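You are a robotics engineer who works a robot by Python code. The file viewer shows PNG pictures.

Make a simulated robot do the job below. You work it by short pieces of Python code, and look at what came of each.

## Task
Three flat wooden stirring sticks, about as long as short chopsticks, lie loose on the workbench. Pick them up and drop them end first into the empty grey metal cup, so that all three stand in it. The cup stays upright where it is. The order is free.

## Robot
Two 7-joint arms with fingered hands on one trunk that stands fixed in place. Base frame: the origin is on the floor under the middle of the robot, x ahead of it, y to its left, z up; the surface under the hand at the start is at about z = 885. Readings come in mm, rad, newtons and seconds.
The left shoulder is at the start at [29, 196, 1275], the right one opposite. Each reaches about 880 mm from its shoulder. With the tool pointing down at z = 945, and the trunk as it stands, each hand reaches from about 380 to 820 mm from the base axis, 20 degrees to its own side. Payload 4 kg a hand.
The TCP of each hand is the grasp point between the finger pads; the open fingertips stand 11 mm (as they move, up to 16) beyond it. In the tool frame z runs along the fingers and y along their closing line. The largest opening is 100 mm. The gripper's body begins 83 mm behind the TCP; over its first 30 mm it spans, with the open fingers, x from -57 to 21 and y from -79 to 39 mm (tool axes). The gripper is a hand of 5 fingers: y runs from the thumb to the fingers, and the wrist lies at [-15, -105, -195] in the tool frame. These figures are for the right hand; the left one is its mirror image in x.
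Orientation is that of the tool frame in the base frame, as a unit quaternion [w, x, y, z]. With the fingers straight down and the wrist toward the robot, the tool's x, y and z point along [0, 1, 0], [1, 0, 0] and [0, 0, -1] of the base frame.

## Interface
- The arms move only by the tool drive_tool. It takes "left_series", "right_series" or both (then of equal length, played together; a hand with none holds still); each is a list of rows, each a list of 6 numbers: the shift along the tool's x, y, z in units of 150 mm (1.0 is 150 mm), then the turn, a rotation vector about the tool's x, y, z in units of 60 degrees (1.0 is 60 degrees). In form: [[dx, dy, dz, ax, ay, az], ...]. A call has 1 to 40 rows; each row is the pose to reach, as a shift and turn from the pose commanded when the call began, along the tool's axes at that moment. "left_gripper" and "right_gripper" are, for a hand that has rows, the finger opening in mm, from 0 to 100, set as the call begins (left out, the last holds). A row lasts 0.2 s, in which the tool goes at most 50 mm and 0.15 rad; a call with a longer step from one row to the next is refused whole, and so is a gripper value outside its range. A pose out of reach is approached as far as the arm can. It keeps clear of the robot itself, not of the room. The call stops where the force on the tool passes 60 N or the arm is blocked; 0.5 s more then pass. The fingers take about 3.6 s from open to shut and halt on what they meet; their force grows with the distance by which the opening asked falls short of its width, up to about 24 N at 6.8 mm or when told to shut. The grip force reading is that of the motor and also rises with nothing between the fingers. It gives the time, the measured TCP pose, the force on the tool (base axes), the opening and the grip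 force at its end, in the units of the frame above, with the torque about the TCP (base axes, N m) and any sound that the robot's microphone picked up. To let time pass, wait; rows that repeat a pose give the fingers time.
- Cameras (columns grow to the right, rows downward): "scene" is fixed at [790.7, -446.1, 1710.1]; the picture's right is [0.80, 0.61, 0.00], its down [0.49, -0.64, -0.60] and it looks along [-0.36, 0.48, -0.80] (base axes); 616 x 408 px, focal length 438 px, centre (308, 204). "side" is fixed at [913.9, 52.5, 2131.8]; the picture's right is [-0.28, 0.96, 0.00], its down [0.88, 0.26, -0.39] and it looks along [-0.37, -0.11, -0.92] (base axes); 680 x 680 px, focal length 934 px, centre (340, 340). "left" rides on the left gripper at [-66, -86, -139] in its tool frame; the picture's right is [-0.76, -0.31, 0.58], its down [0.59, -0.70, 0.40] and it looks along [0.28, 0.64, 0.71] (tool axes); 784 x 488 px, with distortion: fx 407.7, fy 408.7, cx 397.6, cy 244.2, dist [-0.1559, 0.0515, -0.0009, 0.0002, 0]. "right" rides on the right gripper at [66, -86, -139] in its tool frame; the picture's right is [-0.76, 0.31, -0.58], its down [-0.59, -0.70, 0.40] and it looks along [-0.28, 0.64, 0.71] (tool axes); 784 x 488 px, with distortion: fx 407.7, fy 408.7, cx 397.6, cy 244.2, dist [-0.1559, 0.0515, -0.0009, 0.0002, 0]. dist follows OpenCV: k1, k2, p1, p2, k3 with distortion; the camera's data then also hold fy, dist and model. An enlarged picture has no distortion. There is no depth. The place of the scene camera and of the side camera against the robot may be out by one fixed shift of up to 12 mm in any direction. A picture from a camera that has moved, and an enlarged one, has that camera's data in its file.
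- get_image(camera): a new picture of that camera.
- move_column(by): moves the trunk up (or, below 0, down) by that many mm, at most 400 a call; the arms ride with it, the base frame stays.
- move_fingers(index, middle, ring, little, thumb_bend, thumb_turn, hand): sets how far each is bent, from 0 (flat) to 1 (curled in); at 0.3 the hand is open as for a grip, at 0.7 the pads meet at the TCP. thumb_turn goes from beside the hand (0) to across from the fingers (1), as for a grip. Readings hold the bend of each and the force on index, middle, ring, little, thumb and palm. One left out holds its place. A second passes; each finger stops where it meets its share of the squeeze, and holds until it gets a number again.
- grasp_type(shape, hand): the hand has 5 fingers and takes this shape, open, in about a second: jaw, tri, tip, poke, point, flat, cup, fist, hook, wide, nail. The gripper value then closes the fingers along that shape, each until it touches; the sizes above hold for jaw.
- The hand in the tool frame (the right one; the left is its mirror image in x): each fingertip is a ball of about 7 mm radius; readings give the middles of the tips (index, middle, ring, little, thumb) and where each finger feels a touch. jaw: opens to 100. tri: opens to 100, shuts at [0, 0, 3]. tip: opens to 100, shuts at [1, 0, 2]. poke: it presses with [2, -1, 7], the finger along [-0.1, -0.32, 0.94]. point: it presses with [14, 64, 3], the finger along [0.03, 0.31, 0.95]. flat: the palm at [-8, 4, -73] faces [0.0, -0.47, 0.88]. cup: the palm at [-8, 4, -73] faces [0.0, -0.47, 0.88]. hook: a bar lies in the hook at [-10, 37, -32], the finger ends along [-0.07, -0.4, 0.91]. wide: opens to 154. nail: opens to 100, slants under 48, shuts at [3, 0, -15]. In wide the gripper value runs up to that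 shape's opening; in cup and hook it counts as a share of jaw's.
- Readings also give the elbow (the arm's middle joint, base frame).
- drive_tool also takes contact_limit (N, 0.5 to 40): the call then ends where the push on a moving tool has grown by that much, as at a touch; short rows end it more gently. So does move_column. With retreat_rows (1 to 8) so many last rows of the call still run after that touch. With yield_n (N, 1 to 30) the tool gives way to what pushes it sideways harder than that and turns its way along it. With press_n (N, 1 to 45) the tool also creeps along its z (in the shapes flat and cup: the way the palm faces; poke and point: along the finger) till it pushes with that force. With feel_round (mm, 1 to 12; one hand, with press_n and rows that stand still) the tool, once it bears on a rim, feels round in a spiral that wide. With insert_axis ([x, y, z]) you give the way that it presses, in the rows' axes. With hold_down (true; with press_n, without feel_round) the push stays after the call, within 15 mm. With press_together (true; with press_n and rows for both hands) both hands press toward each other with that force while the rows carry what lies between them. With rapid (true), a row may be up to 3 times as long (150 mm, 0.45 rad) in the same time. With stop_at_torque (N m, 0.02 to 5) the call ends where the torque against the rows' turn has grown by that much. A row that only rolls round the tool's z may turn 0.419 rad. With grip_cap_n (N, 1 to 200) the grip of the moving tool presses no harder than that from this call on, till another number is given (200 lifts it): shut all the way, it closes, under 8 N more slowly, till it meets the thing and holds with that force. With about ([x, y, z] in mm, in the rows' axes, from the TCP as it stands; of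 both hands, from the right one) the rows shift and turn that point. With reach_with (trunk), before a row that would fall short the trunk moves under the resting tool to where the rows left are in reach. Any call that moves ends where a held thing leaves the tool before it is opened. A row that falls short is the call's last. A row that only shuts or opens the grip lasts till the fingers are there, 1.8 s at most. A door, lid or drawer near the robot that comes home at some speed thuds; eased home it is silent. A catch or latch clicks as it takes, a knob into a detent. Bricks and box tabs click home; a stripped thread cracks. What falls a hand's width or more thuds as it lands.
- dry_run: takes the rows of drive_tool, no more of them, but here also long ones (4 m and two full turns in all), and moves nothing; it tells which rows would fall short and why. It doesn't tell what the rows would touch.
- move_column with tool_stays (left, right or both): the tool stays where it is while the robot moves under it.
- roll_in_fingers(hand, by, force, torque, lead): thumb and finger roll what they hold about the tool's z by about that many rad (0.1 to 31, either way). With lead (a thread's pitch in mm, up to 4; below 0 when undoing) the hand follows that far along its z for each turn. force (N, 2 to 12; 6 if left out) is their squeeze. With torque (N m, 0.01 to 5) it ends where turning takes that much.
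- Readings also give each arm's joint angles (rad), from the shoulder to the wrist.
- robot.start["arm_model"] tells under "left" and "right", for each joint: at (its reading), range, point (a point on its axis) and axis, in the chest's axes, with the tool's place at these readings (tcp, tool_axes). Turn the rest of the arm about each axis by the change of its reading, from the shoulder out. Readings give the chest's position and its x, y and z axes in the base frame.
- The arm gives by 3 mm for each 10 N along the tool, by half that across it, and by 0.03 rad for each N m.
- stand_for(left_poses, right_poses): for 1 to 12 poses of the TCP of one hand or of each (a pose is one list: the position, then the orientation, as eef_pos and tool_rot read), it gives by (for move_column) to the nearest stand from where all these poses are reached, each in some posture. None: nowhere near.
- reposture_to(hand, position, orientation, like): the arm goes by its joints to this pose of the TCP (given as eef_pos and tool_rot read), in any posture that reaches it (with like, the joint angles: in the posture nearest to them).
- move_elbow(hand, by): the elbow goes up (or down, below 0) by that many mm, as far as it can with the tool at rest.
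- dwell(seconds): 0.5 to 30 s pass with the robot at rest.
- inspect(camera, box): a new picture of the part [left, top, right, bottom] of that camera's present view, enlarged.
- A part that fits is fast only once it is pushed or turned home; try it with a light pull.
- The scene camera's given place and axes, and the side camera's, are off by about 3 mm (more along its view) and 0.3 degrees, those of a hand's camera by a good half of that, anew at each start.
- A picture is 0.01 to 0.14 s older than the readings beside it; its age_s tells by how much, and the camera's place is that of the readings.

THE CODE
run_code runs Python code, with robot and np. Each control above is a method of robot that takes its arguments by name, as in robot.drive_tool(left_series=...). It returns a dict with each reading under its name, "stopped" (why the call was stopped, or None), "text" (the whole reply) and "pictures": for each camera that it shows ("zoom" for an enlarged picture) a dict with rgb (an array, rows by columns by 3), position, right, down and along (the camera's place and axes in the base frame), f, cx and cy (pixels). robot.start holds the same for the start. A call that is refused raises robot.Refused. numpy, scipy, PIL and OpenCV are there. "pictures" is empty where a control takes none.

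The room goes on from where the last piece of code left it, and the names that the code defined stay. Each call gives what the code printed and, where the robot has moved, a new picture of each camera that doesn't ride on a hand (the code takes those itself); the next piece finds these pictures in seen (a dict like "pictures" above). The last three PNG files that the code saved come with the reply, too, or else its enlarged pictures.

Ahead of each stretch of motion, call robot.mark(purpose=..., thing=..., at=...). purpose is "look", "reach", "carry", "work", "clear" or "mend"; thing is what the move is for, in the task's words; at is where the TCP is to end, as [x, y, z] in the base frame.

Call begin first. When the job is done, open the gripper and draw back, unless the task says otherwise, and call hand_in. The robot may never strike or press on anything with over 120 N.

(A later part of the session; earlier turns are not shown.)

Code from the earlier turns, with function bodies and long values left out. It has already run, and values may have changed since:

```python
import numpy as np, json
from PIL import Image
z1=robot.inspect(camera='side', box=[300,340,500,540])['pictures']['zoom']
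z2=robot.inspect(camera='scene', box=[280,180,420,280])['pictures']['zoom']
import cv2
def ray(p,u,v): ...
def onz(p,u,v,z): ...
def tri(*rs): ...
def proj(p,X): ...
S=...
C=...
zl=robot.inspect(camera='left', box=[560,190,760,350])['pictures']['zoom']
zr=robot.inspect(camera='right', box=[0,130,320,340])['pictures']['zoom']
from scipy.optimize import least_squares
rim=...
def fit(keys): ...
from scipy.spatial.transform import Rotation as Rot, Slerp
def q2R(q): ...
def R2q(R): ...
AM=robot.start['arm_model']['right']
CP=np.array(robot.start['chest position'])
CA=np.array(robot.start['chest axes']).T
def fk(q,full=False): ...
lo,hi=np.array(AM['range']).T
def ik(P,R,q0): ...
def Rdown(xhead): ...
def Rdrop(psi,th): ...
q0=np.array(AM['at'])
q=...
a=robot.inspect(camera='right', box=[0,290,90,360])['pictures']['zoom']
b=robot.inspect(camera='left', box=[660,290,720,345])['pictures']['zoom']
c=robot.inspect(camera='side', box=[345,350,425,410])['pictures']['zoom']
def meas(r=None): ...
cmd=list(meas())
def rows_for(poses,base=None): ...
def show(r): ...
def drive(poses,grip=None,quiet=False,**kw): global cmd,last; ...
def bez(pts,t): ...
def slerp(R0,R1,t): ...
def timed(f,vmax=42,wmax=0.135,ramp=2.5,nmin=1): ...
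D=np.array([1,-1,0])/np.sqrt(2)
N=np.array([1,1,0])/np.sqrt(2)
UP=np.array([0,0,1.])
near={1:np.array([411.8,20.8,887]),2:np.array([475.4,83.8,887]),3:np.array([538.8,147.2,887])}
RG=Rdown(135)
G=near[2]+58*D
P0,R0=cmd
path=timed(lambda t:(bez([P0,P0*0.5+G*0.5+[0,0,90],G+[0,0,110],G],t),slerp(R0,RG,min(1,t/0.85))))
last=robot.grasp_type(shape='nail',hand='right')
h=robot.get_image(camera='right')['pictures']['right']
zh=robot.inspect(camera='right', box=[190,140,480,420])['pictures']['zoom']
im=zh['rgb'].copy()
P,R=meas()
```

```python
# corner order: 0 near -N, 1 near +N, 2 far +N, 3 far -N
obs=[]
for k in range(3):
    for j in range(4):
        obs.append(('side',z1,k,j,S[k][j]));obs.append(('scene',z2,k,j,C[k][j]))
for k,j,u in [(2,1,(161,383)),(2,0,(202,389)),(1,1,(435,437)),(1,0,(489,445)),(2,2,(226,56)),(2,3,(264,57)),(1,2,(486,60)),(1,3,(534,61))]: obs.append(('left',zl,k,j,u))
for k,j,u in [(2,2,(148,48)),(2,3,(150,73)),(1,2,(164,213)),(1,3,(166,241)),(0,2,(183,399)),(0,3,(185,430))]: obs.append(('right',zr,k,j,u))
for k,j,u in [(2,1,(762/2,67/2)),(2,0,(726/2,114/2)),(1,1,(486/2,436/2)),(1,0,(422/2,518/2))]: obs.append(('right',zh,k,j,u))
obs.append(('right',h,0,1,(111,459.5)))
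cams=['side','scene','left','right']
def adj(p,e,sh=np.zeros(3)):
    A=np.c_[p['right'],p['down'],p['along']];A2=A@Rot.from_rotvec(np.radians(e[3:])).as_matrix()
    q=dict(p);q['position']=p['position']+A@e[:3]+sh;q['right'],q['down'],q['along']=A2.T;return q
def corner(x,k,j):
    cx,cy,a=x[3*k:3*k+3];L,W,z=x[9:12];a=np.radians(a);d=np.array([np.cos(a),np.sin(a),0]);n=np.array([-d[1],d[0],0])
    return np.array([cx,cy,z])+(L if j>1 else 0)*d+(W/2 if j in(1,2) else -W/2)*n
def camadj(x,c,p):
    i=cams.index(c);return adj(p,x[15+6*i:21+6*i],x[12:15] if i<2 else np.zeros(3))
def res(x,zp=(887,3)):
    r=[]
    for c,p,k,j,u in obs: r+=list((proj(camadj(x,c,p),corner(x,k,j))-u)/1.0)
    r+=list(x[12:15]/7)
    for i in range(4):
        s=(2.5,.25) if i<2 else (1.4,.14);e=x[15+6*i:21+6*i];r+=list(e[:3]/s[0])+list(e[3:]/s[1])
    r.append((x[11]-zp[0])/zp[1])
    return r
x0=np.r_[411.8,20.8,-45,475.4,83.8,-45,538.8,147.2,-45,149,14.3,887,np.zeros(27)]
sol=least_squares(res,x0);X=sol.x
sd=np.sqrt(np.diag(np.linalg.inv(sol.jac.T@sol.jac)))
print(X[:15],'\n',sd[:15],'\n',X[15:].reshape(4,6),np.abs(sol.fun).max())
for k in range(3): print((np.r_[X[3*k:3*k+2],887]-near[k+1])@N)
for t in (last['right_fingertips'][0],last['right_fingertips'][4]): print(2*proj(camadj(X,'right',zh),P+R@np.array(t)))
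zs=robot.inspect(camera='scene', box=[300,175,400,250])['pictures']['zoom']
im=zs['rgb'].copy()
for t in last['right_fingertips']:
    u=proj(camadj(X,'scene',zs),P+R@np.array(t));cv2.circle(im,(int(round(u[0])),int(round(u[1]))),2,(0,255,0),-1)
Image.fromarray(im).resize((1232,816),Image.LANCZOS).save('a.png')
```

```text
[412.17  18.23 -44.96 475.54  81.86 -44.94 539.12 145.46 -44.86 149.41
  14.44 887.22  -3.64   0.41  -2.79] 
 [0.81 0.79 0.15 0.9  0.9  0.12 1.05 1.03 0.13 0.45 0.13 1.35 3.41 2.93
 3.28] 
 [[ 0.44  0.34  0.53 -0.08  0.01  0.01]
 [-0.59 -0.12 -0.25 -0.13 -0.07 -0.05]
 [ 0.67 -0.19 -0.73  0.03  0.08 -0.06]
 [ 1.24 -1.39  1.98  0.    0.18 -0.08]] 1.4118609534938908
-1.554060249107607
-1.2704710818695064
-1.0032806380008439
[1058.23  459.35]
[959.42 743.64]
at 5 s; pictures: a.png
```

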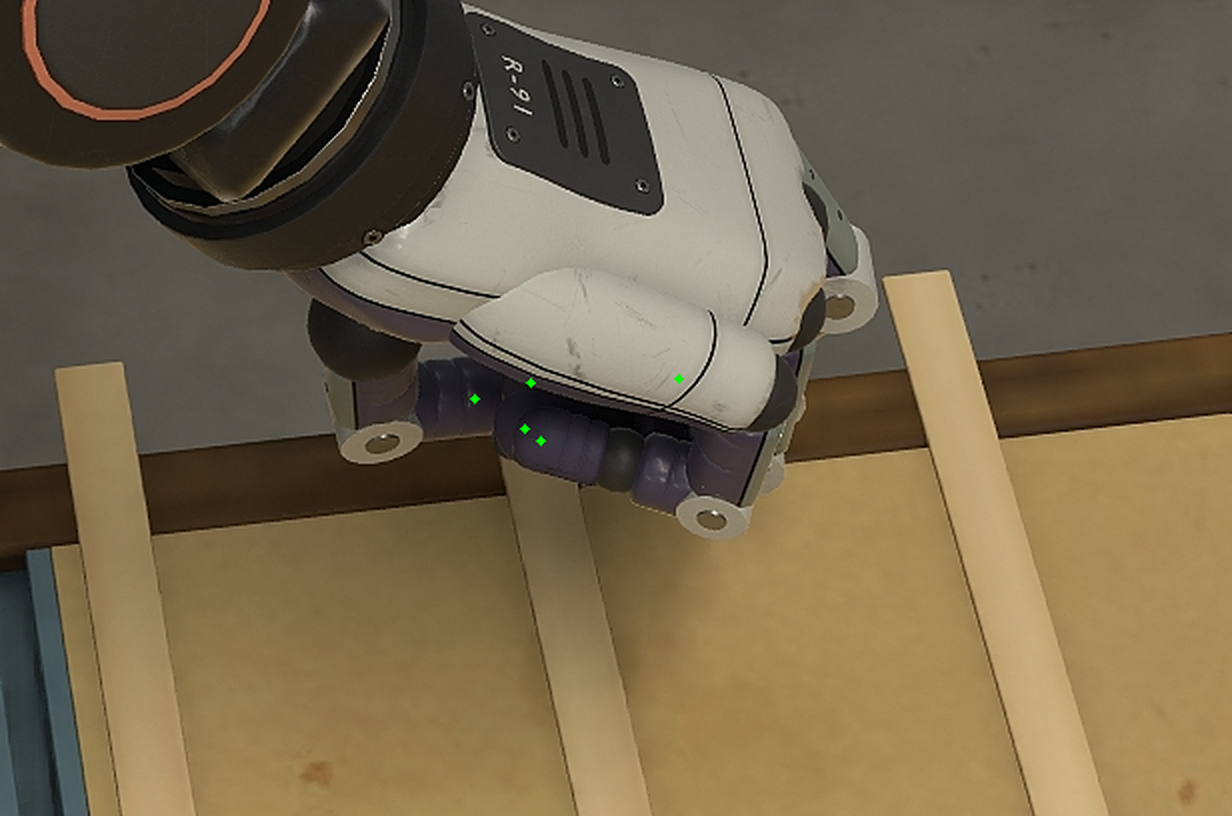

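```python
for k in range(3): near[k+1]=np.r_[X[3*k:3*k+2],887]
cmd=list(meas())
G=near[2]+58*D; G[2]=885
P0,R0=cmd
path=[(P0+(G-P0)*np.array([a,a,b]),RG) for a,b in [(.6,.35),(1,.72),(1,.92),(1,1)]]
r=drive(path,quiet=True);print(r['stopped'],r['right_eef_pos'],r['right_force'],G)
r=drive([(G,RG)]*5,press_n=3)
zh=robot.inspect(camera='right', box=[240,180,500,420])['pictures']['zoom']
Image.fromarray(zh['rgb']).save('a.png')
```

```text
None [514.0, 42.4, 884.5] [0.5, 0.4, -0.3] [516.55  40.85 885.  ]
stopped: None
time: 7.2
right_eef_pos: [513.6, 42.6, 879.8]
right_tool_rot: [-0.001, 0.381, 0.924, 0.0]
right_force: [0.9, -0.6, 1.3]
right_mean force: [0.22, 0.01, 0.36]
right_moment: [0.03, 0.0, -0.02]
right_gripper_width: 24.7
right_grasp_force: 0.0
right_shape: nail
right_bend: [0.71, 0.91, 0.94, 0.96, 0.48, 1.0]
right_finger forces: [0.9, 0.0, 0.0, 0.0, 0.0, 0.0]
right_fingertips: [[2.6, 20.6, -13.7], [-7.7, -12.4, -32.2], [-24.2, -17.1, -41.0], [-32.8, -15.8, -48.7], [2.3, -20.7, -15.0]]
right_touch: [[6.3, 19.1, -6.8], -, -, -, -]
right_joint angles: [1.056, 0.464, -1.436, 1.656, 0.787, -0.909, 0.499]
right_elbow: [304.0, -322.7, 1113.0]
right joints allow a turn about the tool's z of: [2.967, -2.094]
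trunk travel left (down, up): [-472.0, 274.0]
chest position: [8.4, 1.2, 1276.1]
chest axes: [[0.9996, -0.0002, -0.029], [0.0002, 1.0, 0.0], [0.029, 0.0, 0.9996]]
at 7 s; pictures: scene, side, a.png
```

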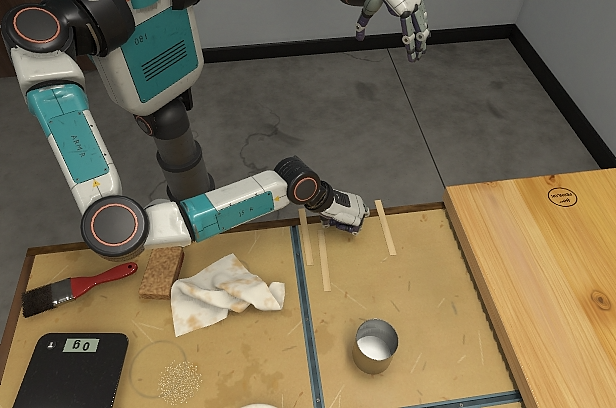

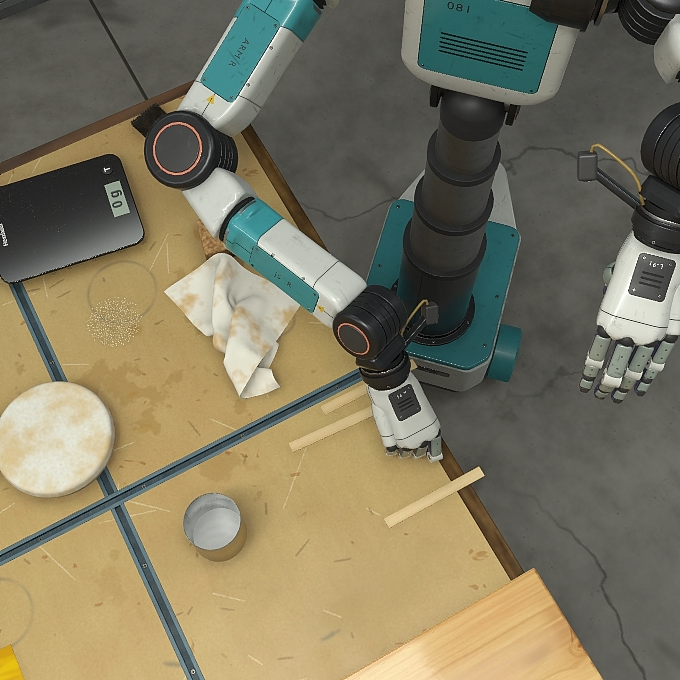

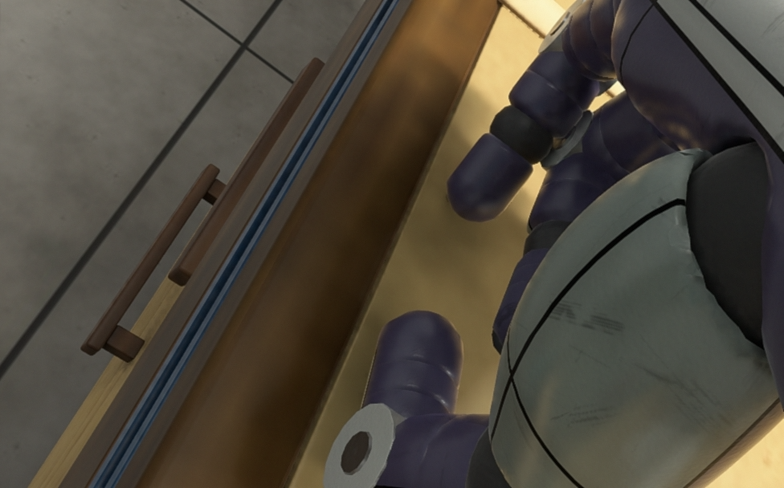

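```python
y1=robot.inspect(camera='side', box=[270,340,470,540])['pictures']['zoom']
y2=robot.inspect(camera='scene', box=[270,190,430,300])['pictures']['zoom']
h=robot.get_image(camera='right')['pictures']['right']
for n,z in zip('abc',[y1,y2,h]): Image.fromarray(z['rgb']).save(n+'.png')
```

```text
at 7 s; pictures: a.png, b.png, c.png
```

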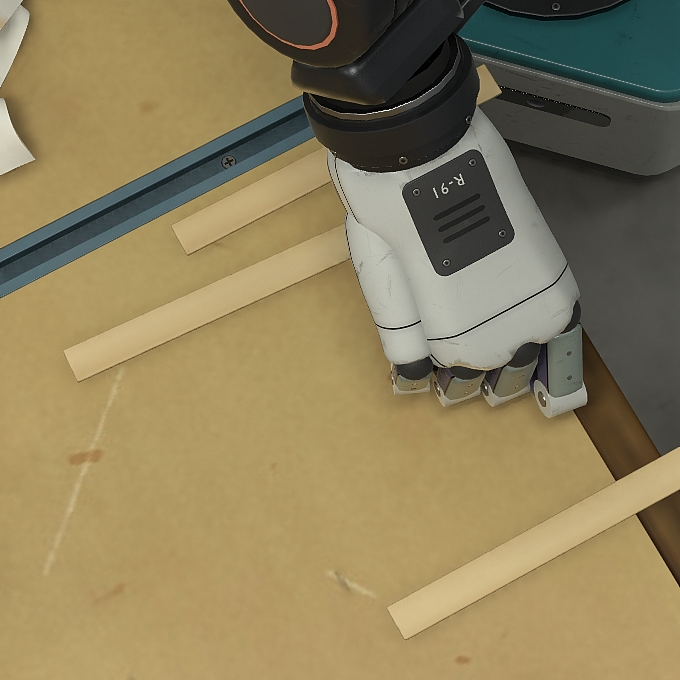

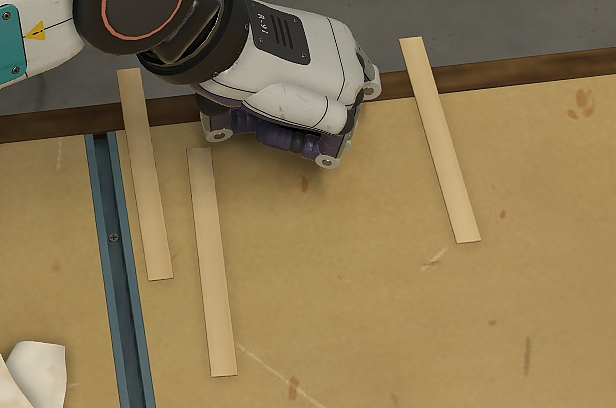

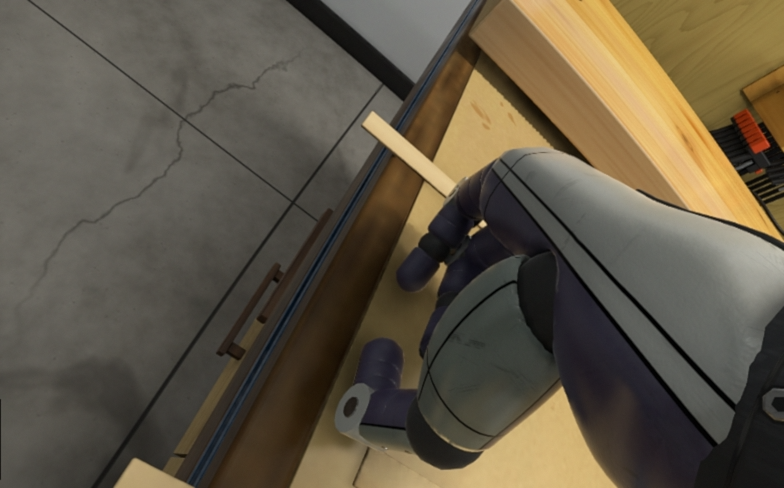

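```python
a1=camadj(X,'side',y1);a2=camadj(X,'scene',y2)
for u in [(64,351),(79,382)]: print(onz(a1,*u,887.2))
cs=[onz(a2,*u,887.2) for u in [(186.5,149),(211,147.5),(237.5,375),(211,377)]]
print(np.array(cs))
n2=(cs[0]+cs[1])/2;f2=(cs[2]+cs[3])/2;print(n2,f2,np.linalg.norm(f2-n2),np.degrees(np.arctan2(*(f2-n2)[[1,0]])))
print('hand',onz(camadj(X,'right',h),369,448,887.2))
print('rel stick1', (n2-near[1])@D,(n2-near[1])@N,(f2-near[1])@D,(f2-near[1])@N)
rim0=dict(rim)
rim={k:(camadj(X,k,p),pts) for k,(p,pts) in rim0.items()}
print(fit(['side','scene']),fit(['left','right']),fit(cams))
```

```text
[ 576.44 -118.62  887.2 ]
[ 587.09 -108.87  887.2 ]
[[ 476.96   -7.58  887.2 ]
 [ 488.04    2.24  887.2 ]
 [ 587.31 -109.01  887.2 ]
 [ 576.49 -118.78  887.2 ]]
[482.5   -2.67 887.2 ] [ 581.9 -113.9  887.2] 149.1661976758022 -48.21296611219433
hand [485.25   2.48 887.2 ]
rel stick1 64.51508443649915 34.94987995867885 213.44680868115768 26.589494646416597
(array([ 721.96, -167.76,  972.83,   35.71]), np.float64(0.5552560300887279)) (array([ 721.74, -168.02,  971.19,   35.67]), np.float64(0.5808767747110437)) (array([ 721.67, -167.76,  971.55,   35.73]), np.float64(0.7755001990989641))
at 7 s; pictures: none, as the robot has not moved
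```

```python
CUP=np.array([721.7,-167.8,972.])
near[2]=np.r_[n2[:2],887]; D2=(f2-n2)/np.linalg.norm(f2-n2)
G=near[3]+55*D; G[2]=883.5
robot.mark(purpose='reach',thing='left stirring stick',at=[float(G[0]),float(G[1]),879.5])
P0,R0=cmd
path=timed(lambda t:(bez([P0,P0+[0,0,42],G+[0,0,42],G],t),RG),vmax=26)
print([p[0] for p in path])
r=drive(path)
def handpic(marks=(),name='a.png',box=[240,180,500,420]):
    z=robot.inspect(camera='right', box=box)['pictures']['zoom'];za=camadj(X,'right',z)
    im=z['rgb'].copy()
    for m in marks:
        u=proj(za,m);cv2.circle(im,(int(round(u[0])),int(round(u[1]))),2,(255,0,0),-1)
    Image.fromarray(im).save(name);return za
za=handpic([near[3]+s*D+w*N for s in (0,25,50) for w in (-7.2,7.2)])
print((meas()[0]-near[3])@D,(meas()[0]-near[3])@N)
```

```text
[array([514.31,  43.31, 887.16]), array([519.8 ,  48.76, 899.69]), array([533.58,  62.45, 910.34]), array([549.25,  78.01, 913.19]), array([564.72,  93.37, 908.8 ]), array([574.25, 102.84, 899.07]), array([577.61, 106.17, 889.05]), array([578.01, 106.57, 883.5 ])]
stopped: None
time: 9.2
right_eef_pos: [579.3, 106.3, 882.3]
right_tool_rot: [-0.001, 0.381, 0.924, -0.001]
right_force: [0.2, -0.3, -0.2]
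right_moment: [-0.01, 0.03, -0.01]
right_gripper_width: 24.7
right_grasp_force: 0.0
right_shape: nail
right_bend: [0.71, 0.91, 0.94, 0.96, 0.48, 1.0]
right_finger forces: [0.0, 0.1, 0.1, 0.0, 0.0, 0.0]
right_fingertips: [[2.6, 20.6, -13.7], [-7.7, -12.4, -32.2], [-24.2, -17.1, -41.0], [-32.8, -15.8, -48.7], [2.3, -20.7, -15.0]]
right_joint angles: [1.115, 0.206, -1.41, 1.267, 0.902, -0.862, 0.339]
right_elbow: [334.7, -238.4, 1119.7]
right joints allow a turn about the tool's z of: [1.745, -1.047]
trunk travel left (down, up): [-472.0, 274.0]
chest position: [8.4, 1.2, 1276.0]
chest axes: [[0.9996, -0.0002, -0.0291], [0.0002, 1.0, -0.0001], [0.0291, 0.0001, 0.9996]]
56.10184953143134 0.720437925526231
at 9 s; pictures: scene, side, a.png
```

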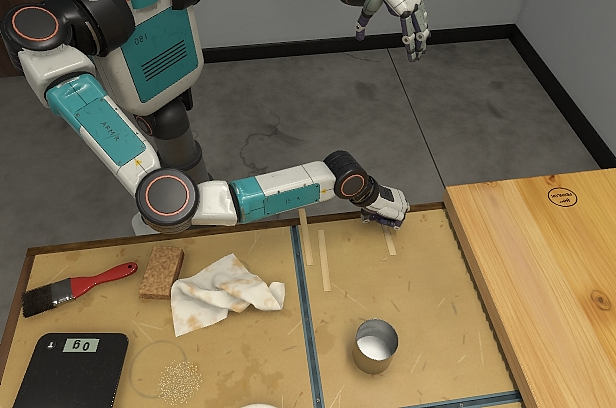

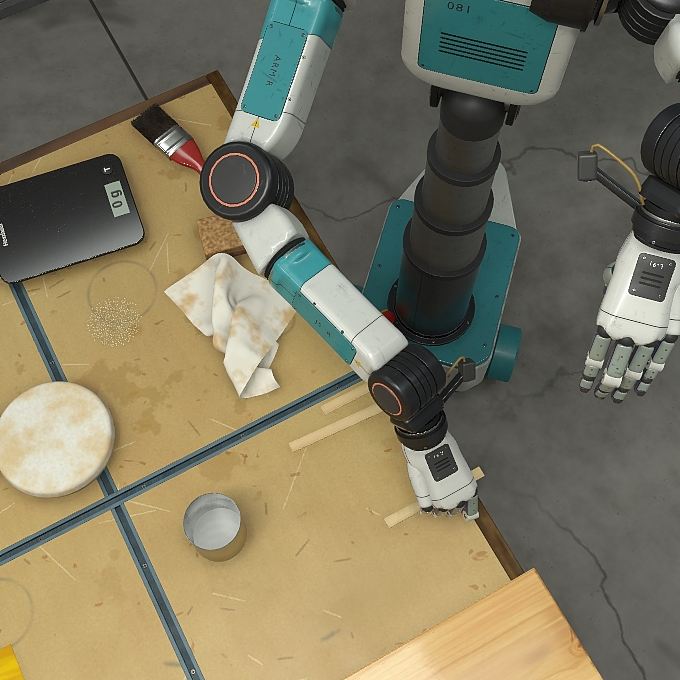

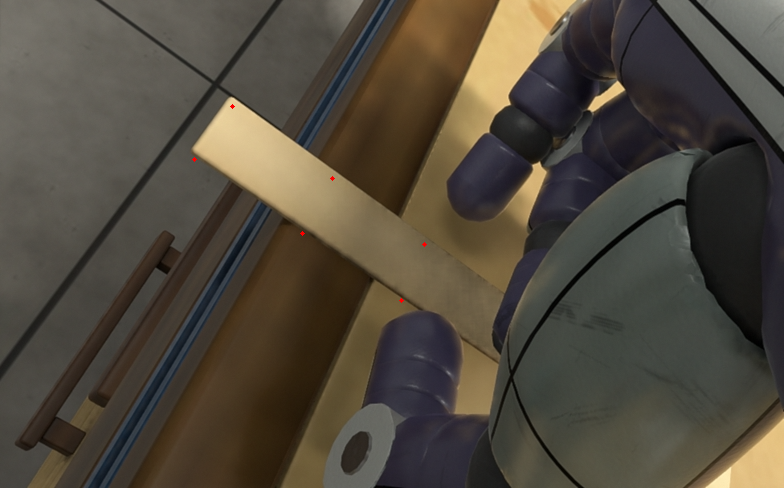

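```python
r=drive([tuple(cmd)]*5,press_n=3,quiet=True);print(r['right_eef_pos'],r['right_force'],r['right_finger forces'],r.get('right_touch'))
r=drive([tuple(cmd)]*8,grip=0,grip_cap_n=5,press_n=3)
za=handpic()
```

```text
[579.6, 105.9, 878.3] [0.1, 0.7, 3.3] [3.5, 0.1, 0.0, 0.1, 0.0, 0.0] [[5.4, 18.3, -6.3], None, None, None, None]
stopped: None
time: 13.2
right_eef_pos: [578.0, 106.5, 878.3]
right_tool_rot: [-0.001, 0.381, 0.924, 0.0]
right_force: [0.8, 0.5, 2.9]
right_mean force: [0.55, -0.53, 3.05]
right_moment: [0.03, -0.02, -0.01]
right_gripper_width: 7.1
right_grasp_force: 4.5
right_shape: nail
right_bend: [0.76, 1.0, 1.0, 1.0, 0.47, 1.0]
right_finger forces: [8.1, 0.0, 0.0, 0.0, 6.6, 0.1]
right_fingertips: [[3.9, 10.5, -15.1], [-8.1, -15.9, -46.9], [-22.5, -18.5, -51.5], [-32.1, -17.1, -60.2], [2.7, -11.9, -15.6]]
right_touch: [[1.5, 7.6, -7.8], -, -, -, [-1.0, -7.3, -7.0]]
right_joint angles: [1.108, 0.204, -1.41, 1.262, 0.895, -0.855, 0.337]
right_elbow: [333.4, -235.5, 1118.9]
right joints allow a turn about the tool's z of: [1.745, -1.047]
trunk travel left (down, up): [-472.0, 274.0]
chest position: [8.3, 1.2, 1276.0]
chest axes: [[0.9996, -0.0001, -0.0289], [0.0001, 1.0, -0.0001], [0.0289, 0.0001, 0.9996]]
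at 13 s; pictures: scene, side, a.png
```

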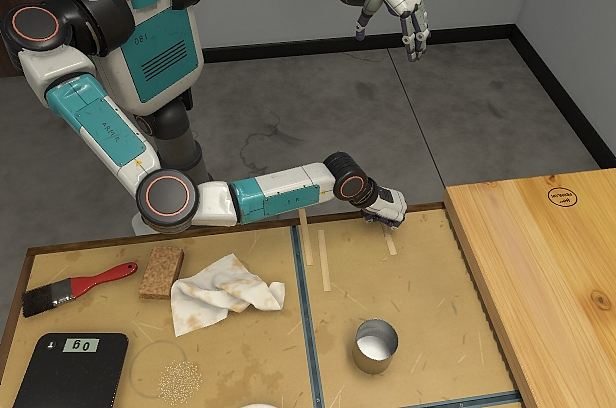

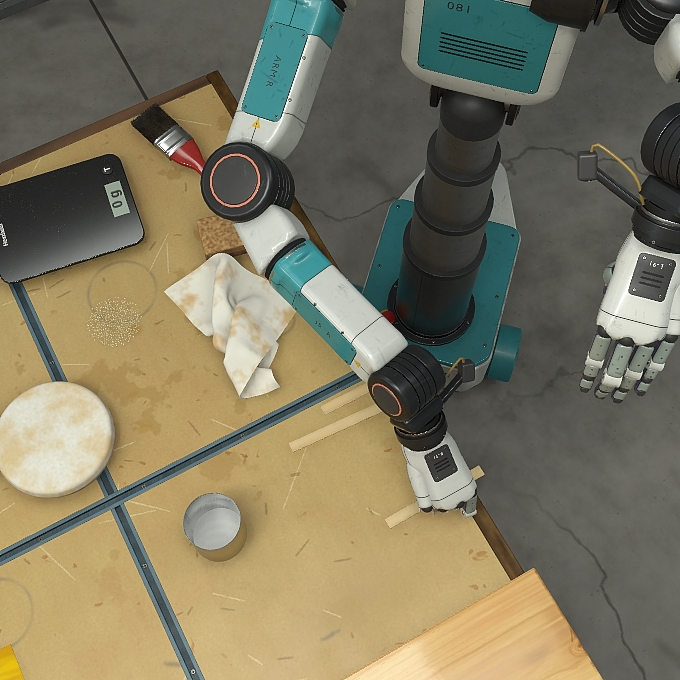

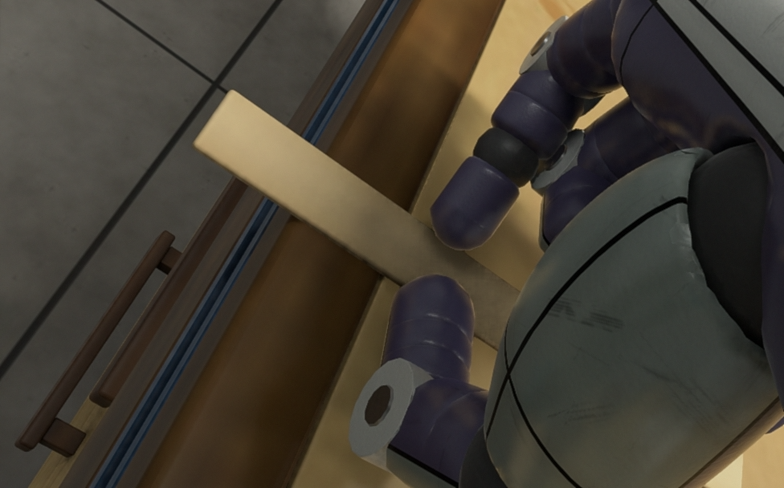

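```python
robot.mark(purpose='carry',thing='left stirring stick',at=[735.,-145.,1030.])
P0=cmd[0].copy()
r=drive([(P0+UP*8*i,RG) for i in range(1,6)])
za=handpic()
zs=robot.inspect(camera='scene', box=[340,170,440,270])['pictures']['zoom'];Image.fromarray(zs['rgb']).save('b.png')
```

```text
stopped: None
time: 14.6
right_eef_pos: [579.7, 105.3, 918.8]
right_tool_rot: [0.0, 0.385, 0.923, 0.0]
right_force: [0.2, 0.4, -0.5]
right_moment: [0.04, -0.02, 0.02]
right_gripper_width: 7.0
right_grasp_force: 5.1
right_shape: nail
right_bend: [0.76, 1.0, 1.0, 1.0, 0.47, 1.0]
right_finger forces: [6.0, 0.1, 0.0, 0.1, 5.8, 0.0]
right_fingertips: [[3.9, 10.5, -15.1], [-8.1, -15.9, -46.9], [-22.5, -18.5, -51.5], [-32.1, -17.1, -60.2], [2.7, -11.9, -15.6]]
right_touch: [[-0.4, 8.1, -7.7], -, -, -, [-0.4, -7.1, -6.2]]
right_joint angles: [1.154, 0.225, -1.379, 1.335, 0.911, -0.934, 0.367]
right_elbow: [339.4, -244.5, 1132.6]
right joints allow a turn about the tool's z of: [1.92, -1.047]
trunk travel left (down, up): [-472.0, 274.0]
chest position: [8.6, 0.6, 1274.4]
chest axes: [[0.9996, -0.0001, -0.0291], [0.0001, 1.0, -0.0001], [0.0291, 0.0001, 0.9996]]
at 15 s; pictures: scene, side, a.png, b.png
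```

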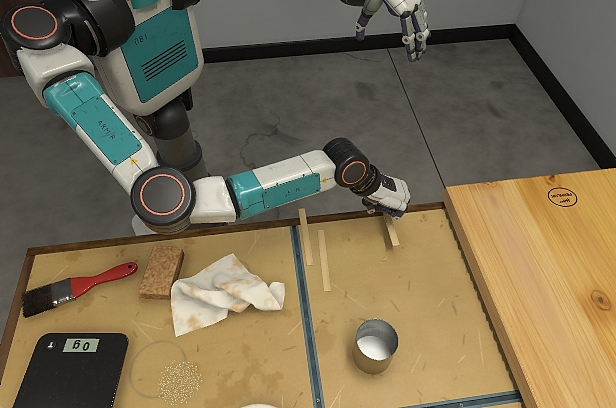

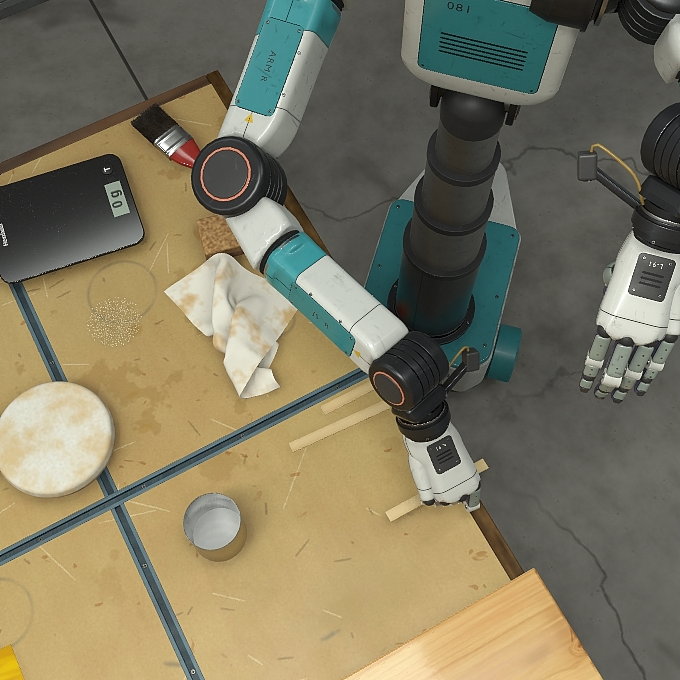

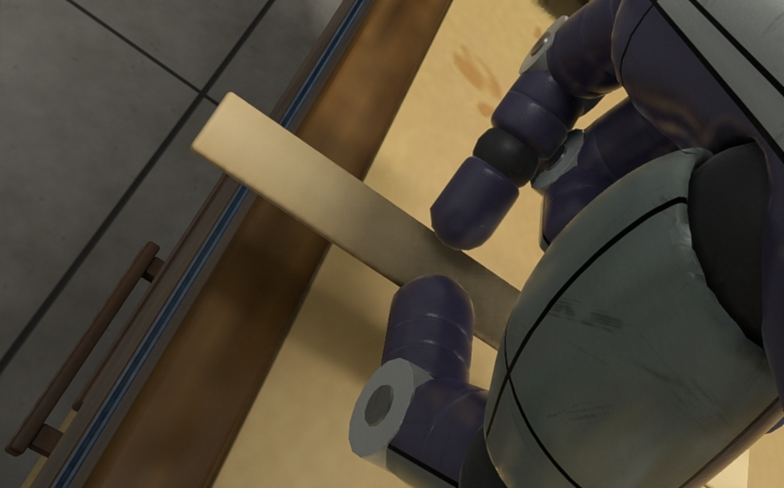

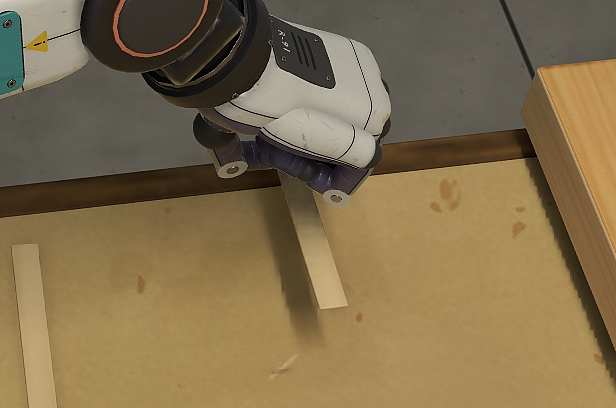

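```python
def over_cup(E,psi,th,zend,off=-12,side=0):
    R=Rdrop(psi,th);a=np.radians(psi);u=np.array([np.cos(a),np.sin(a),0]);v=np.array([-u[1],u[0],0])
    B=CUP+off*u+side*v;B[2]=zend
    return B-R@np.array(E,float),R
def carry_path(E,P1,R1):
    P0,R0=cmd
    f=lambda t:(bez([P0,P0+[0,0,90],P1+(P0-P1)*[.3,.3,0]+[0,0,25],P1],t),slerp(R0,R1,t))
    path=timed(f,vmax=35,wmax=0.125)
    for P,R in path:
        B=P+R@np.array(E,float);print(P,B,round(np.linalg.norm((B-CUP)[:2])))
    return path
E=[-94,0,-8]
P1,R1=over_cup(E,68,72,995)
path=carry_path(E,P1,R1)
t=robot.dry_run(right_series=rows_for(path+[over_cup(E,68,72,940)]))['text'];print(t)
if t.startswith('every row'):
    r=drive(path)
    za=handpic(box=[200,120,620,488])
    B=meas()[0]+meas()[1]@np.array(E)
    def fixpic(cam,box,marks,name):
        z=robot.inspect(camera=cam, box=box)['pictures']['zoom'];za=camadj(X,cam,z);im=z['rgb'].copy()
        for m in marks:
            u=proj(za,m);cv2.circle(im,(int(round(u[0])),int(round(u[1]))),2,(255,0,0),-1)
        Image.fromarray(im).save(name);return za
    s1=fixpic('scene',[300,240,480,390],[B,CUP],'b.png');s2=fixpic('side',[130,430,290,590],[B,CUP],'c.png')
```

```text
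[578.19 106.18 924.98] [643.03  37.87 930.4 ] 220
[579.69 103.72 938.39] [641.1   32.09 938.5 ] 216
[584.5   95.81 958.44] [640.34  20.21 950.33] 205
[592.01  83.46 978.13] [641.88   5.1  961.59] 190
[601.82  67.34 997.13] [645.38 -12.5  972.08] 173
[ 613.51   48.12 1015.13] [650.54 -31.91 981.61] 153
[ 626.67   26.48 1031.8 ] [657.05 -52.44 989.98] 132
[ 640.9     3.09 1046.82] [664.59 -73.44 997.  ] 110
[ 655.77  -21.37 1059.87] [ 672.85  -94.26 1002.47] 88
[ 670.89  -46.23 1070.62] [ 681.53 -114.3  1006.17] 67
[ 685.85  -70.81 1078.75] [ 690.31 -132.94 1007.9 ] 47
[ 700.22  -94.44 1083.94] [ 698.87 -149.61 1007.42] 29
[ 713.61 -116.45 1085.86] [ 706.9  -163.73 1004.5 ] 15
[ 722.75 -131.48 1084.97] [ 712.37 -172.32 1000.56] 10
[ 728.33 -140.65 1083.19] [ 715.67 -176.96  997.04] 11
[ 730.94 -144.94 1081.93] [ 717.2  -178.93  995.  ] 12
every row is in reach
right fingertips at the last pose, as now bent (base frame): [[735.0, -162.0, 1035.0], [697.0, -182.0, 1033.0], [691.0, -191.0, 1021.0], [689.0, -201.0, 1015.0], [713.0, -153.0, 1034.0]]
stopped: None
time: 18.8
right_eef_pos: [729.3, -145.8, 1082.1]
right_tool_rot: [-0.324, 0.671, 0.452, 0.489]
right_force: [1.3, -0.6, -0.6]
right_moment: [0.02, -0.03, 0.01]
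right_gripper_width: 7.0
right_grasp_force: 4.9
right_shape: nail
right_bend: [0.76, 1.0, 1.0, 1.0, 0.47, 1.0]
right_finger forces: [5.8, 0.0, 0.1, 0.0, 5.8, 0.0]
right_fingertips: [[3.9, 10.5, -15.1], [-8.1, -15.9, -46.9], [-22.5, -18.5, -51.5], [-32.1, -17.1, -60.2], [2.7, -11.9, -15.6]]
right_touch: [[-0.2, 7.9, -8.3], -, -, -, [-0.3, -7.3, -6.6]]
right_joint angles: [0.853, 0.62, -0.707, 1.33, 1.189, -0.424, 1.084]
right_elbow: [257.6, -383.8, 1097.1]
right joints allow a turn about the tool's z of: [1.745, 0.0]
trunk travel left (down, up): [-472.0, 274.0]
chest position: [8.6, 0.4, 1274.4]
chest axes: [[0.9996, -0.0001, -0.0291], [0.0001, 1.0, 0.0], [0.0291, 0.0, 0.9996]]
at 19 s; pictures: scene, side, a.png, b.png, c.png
```

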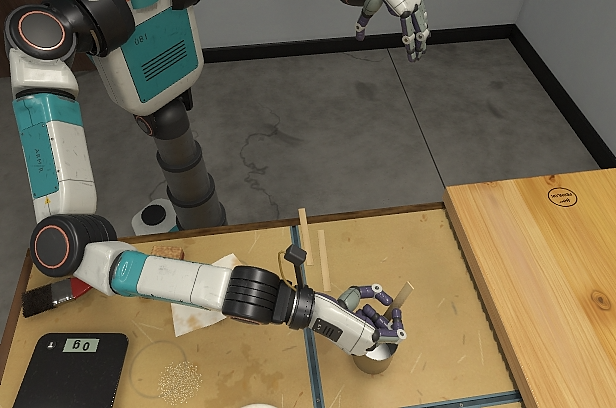

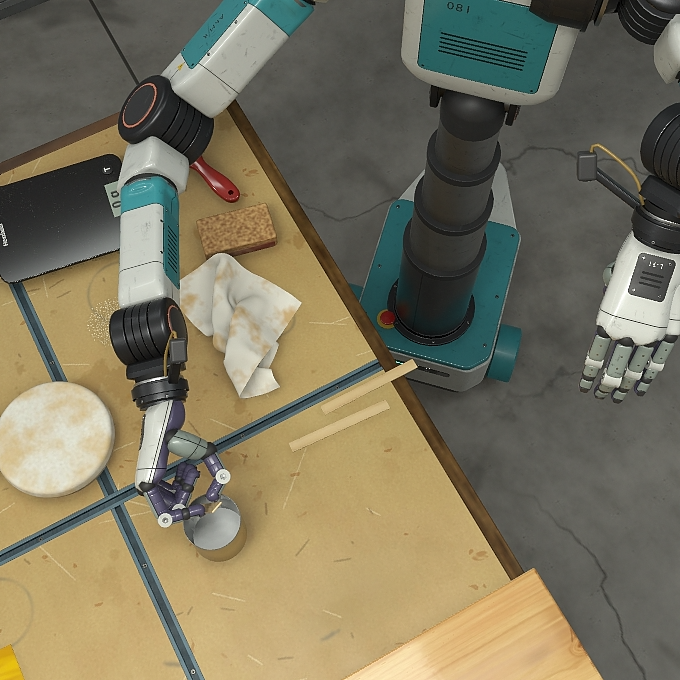

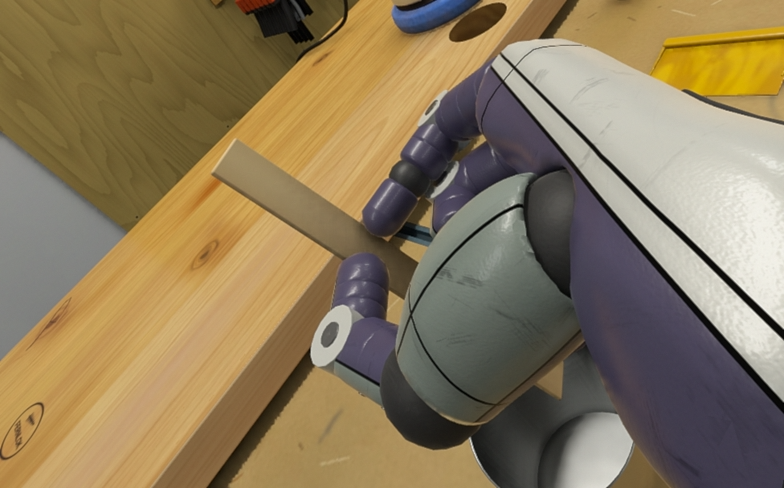

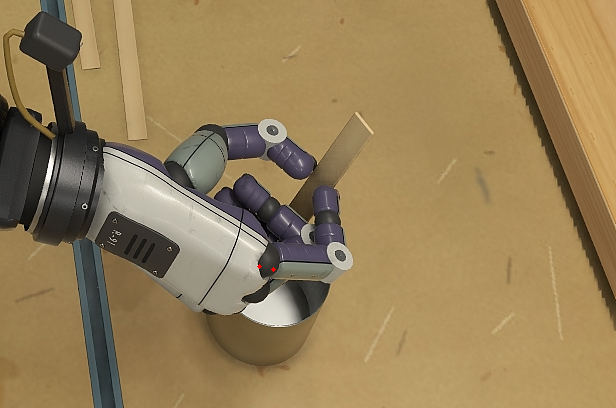

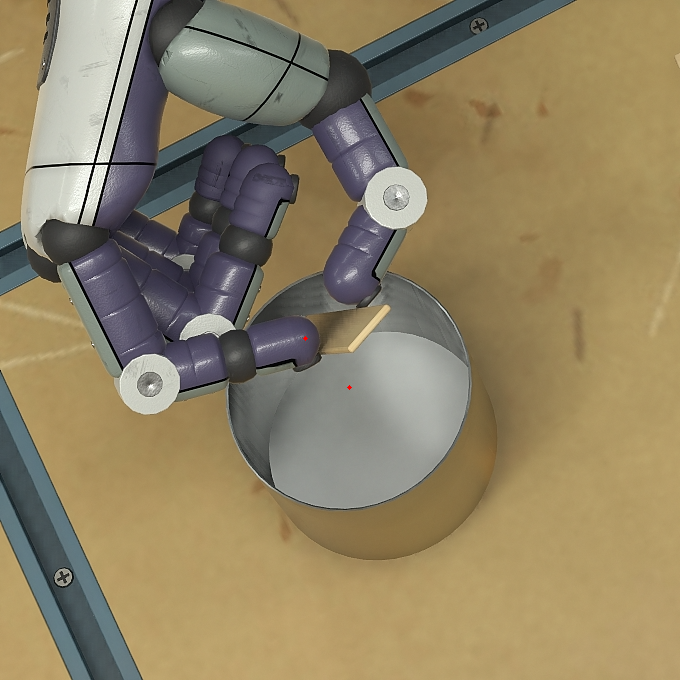

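```python
P,R=meas()
u=proj(za,P+R@np.array([-94,-7.2,-8]));print(u)
assert np.linalg.norm(u-[560,398])<15
P2,R2=over_cup(E,68,72,938,off=-11)
P0=cmd[0].copy()
r=drive([(P0+(P2-P0)*a,R2) for a in (.2,.5,.78,.94,1)],quiet=True);print(r['stopped'],r['right_eef_pos'],r['right_force'],r['right_finger forces'])
assert not r['stopped'] and np.linalg.norm(r['right_force'])<3
robot.mark(purpose='clear',thing='left stirring stick',at=[float(v) for v in P2])
r=drive([tuple(cmd)],grip=25)
za=handpic(box=[200,120,620,488])
s1=fixpic('scene',[300,250,480,400],[],'b.png');s2=fixpic('side',[130,430,290,590],[],'c.png')
```

```text
[551.48 404.37]
None [730.5, -145.1, 1023.9] [-0.6, 0.3, -1.0] [5.8, 0.0, 0.1, 0.1, 5.8, 0.0]
stopped: None
time: 21.5
right_eef_pos: [730.4, -145.2, 1024.3]
right_tool_rot: [-0.324, 0.671, 0.452, 0.489]
right_force: [-0.6, 0.5, -0.1]
right_mean force: [0.08, -0.08, -0.15]
right_moment: [0.0, -0.01, 0.02]
right_gripper_width: 25.4
right_grasp_force: 0.2
right_shape: nail
right_bend: [0.71, 0.92, 0.94, 0.96, 0.47, 1.0]
right_finger forces: [0.0, 0.0, 0.0, 0.0, 0.0, 0.0]
right_fingertips: [[1.9, 20.6, -13.8], [-9.2, -11.8, -32.8], [-22.8, -17.2, -41.8], [-32.0, -16.0, -49.3], [3.3, -20.3, -14.7]]
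right_joint angles: [0.813, 0.59, -0.759, 1.227, 1.367, -0.312, 0.869]
right_elbow: [253.5, -368.6, 1079.9]
right joints allow a turn about the tool's z of: [0.0, 0.0]
trunk travel left (down, up): [-472.0, 274.0]
chest position: [8.6, 0.4, 1274.0]
chest axes: [[0.9996, -0.0001, -0.0292], [0.0001, 1.0, 0.0], [0.0292, 0.0, 0.9996]]
at 22 s; pictures: scene, side, a.png, b.png, c.png
```

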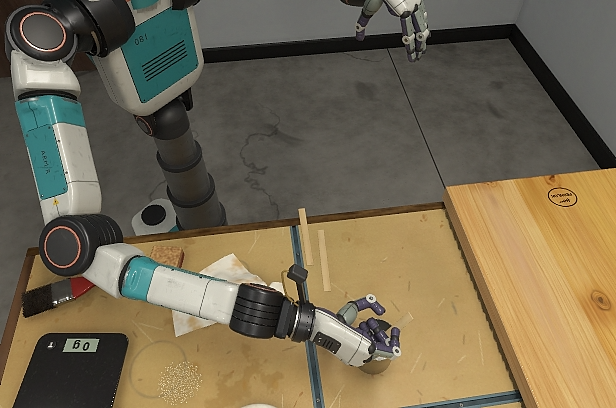

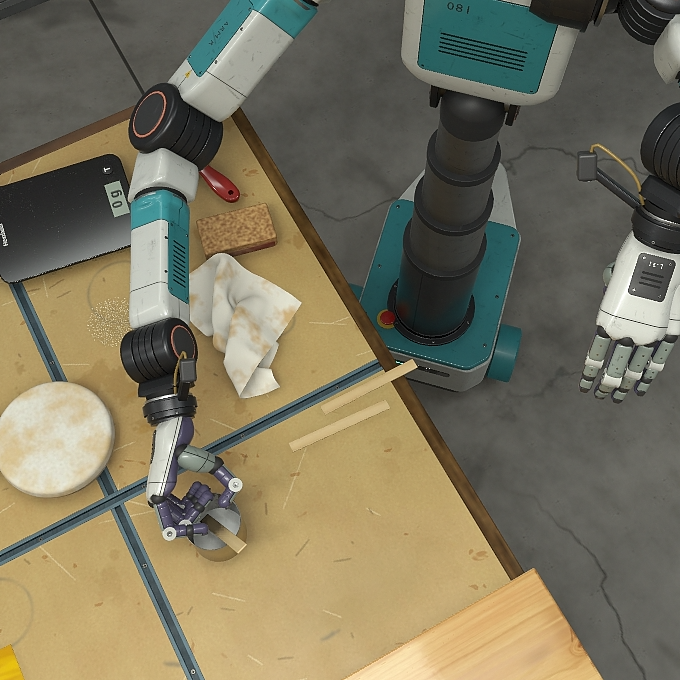

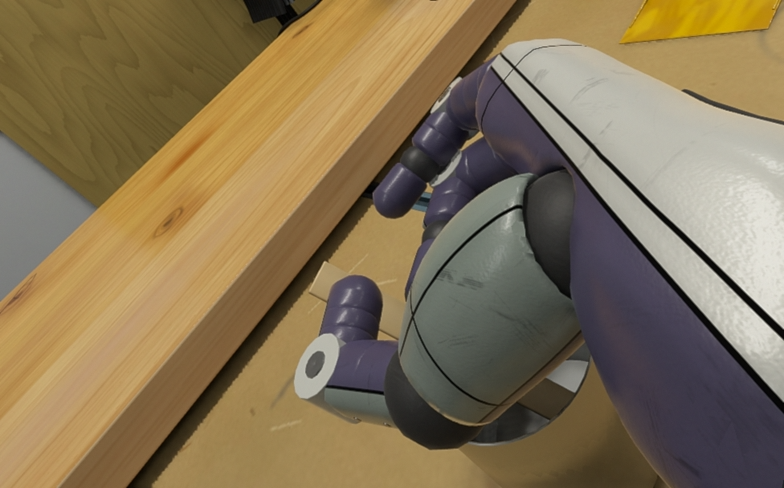

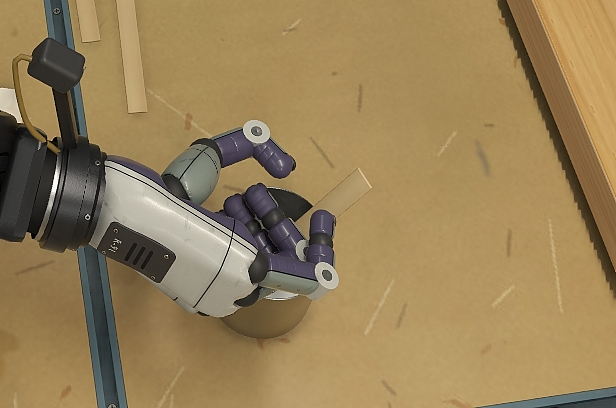

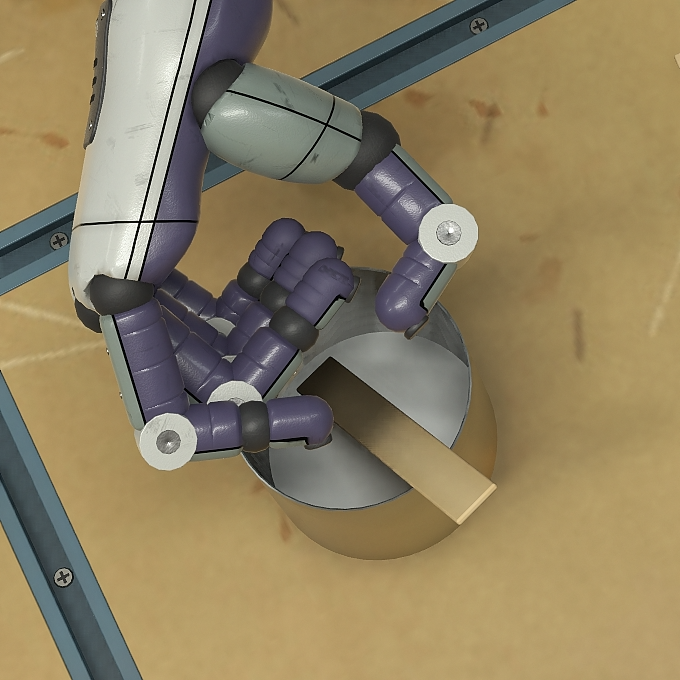

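```python
e1=onz(camadj(X,'side',z1),311,143,885);print('tan edge s',(e1-near[1])@D)
def reach_path(G,R1):
    P0,R0=cmd
    return timed(lambda t:(bez([P0,P0+[-15,-10,85],G+[0,0,170],G+[0,0,70],G],t),slerp(R0,R1,min(1,t/0.8))),vmax=35,wmax=0.135,ramp=2.5)
G=near[1]+53*D;G[2]=884
path=reach_path(G,RG)
for P,R in path: print(P, P+R@np.array([-55,10,-30]))
t=robot.dry_run(right_series=rows_for(path))['text'];print(t)
if t.startswith('every row'):
    robot.mark(purpose='reach',thing='right stirring stick',at=[float(G[0]),float(G[1]),878.5])
    r=drive(path)
    za=handpic([near[1]+s*D+w*N for s in (0,25,50) for w in (-7.2,7.2)])
    print((meas()[0]-near[1])@D,(meas()[0]-near[1])@N)
    s1=fixpic('scene',[260,190,380,300],[],'b.png')
```

```text
tan edge s 43.61176614040082
[ 729.39 -144.48 1031.72] [ 723.14 -192.07  990.23]
[ 721.99 -143.34 1043.15] [ 718.89 -193.9  1004.95]
[ 703.55 -137.33 1055.18] [ 705.37 -191.58 1022.35]
[ 678.71 -127.43 1061.61] [ 685.57 -184.41 1034.58]
[ 649.84 -114.94 1063.  ] [ 661.8  -173.63 1042.09]
[ 619.19 -101.08 1059.93] [ 636.19 -160.44 1045.35]
[ 588.97  -87.02 1053.13] [ 610.8  -146.01 1044.87]
[ 559.65  -73.11 1042.93] [ 586.17 -130.72 1041.08]
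[ 532.49  -60.05 1029.74] [ 563.47 -115.22 1034.28]
[ 508.73  -48.49 1014.2 ] [ 543.8  -100.25 1024.92]
[488.96 -38.78 996.81] [ 527.69  -86.22 1013.38]
[473.48 -31.13 978.07] [ 515.38  -73.38 1000.09]
[462.29 -25.57 958.49] [506.79 -61.87 985.44]
[454.07 -21.46 934.66] [500.03 -53.28 964.66]
[450.3  -19.57 909.51] [496.26 -51.39 939.51]
[449.67 -19.26 892.51] [495.64 -51.08 922.51]
[449.65 -19.24 884.  ] [495.61 -51.06 914.  ]
every row is in reach
right fingertips at the last pose, as now bent (base frame): [[462.0, -3.0, 896.0], [447.0, -34.0, 915.0], [453.0, -47.0, 923.0], [460.0, -53.0, 933.0], [433.0, -31.0, 897.0]]
stopped: None
time: 25.3
right_eef_pos: [450.1, -19.1, 882.4]
right_tool_rot: [0.002, 0.385, 0.923, -0.001]
right_force: [-0.2, -0.4, 1.2]
right_moment: [0.02, 0.0, 0.01]
right_gripper_width: 25.3
right_grasp_force: 0.1
right_shape: nail
right_bend: [0.71, 0.91, 0.94, 0.96, 0.48, 1.0]
right_finger forces: [0.0, 0.0, 0.0, 0.1, 0.0, 0.0]
right_fingertips: [[1.9, 20.6, -13.8], [-9.2, -11.8, -32.8], [-22.8, -17.2, -41.8], [-32.8, -15.8, -49.0], [3.3, -20.3, -14.7]]
right_joint angles: [0.881, 0.682, -1.312, 1.962, 0.679, -0.993, 0.515]
right_elbow: [247.2, -389.1, 1096.0]
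right joints allow a turn about the tool's z of: [1.396, -3.491]
trunk travel left (down, up): [-472.0, 274.0]
chest position: [8.7, -1.2, 1275.6]
chest axes: [[0.9996, -0.0001, -0.0288], [0.0001, 1.0, 0.0], [0.0288, 0.0, 0.9996]]
53.21943773250388 0.4226893992091392
at 25 s; pictures: scene, side, a.png, b.png
```

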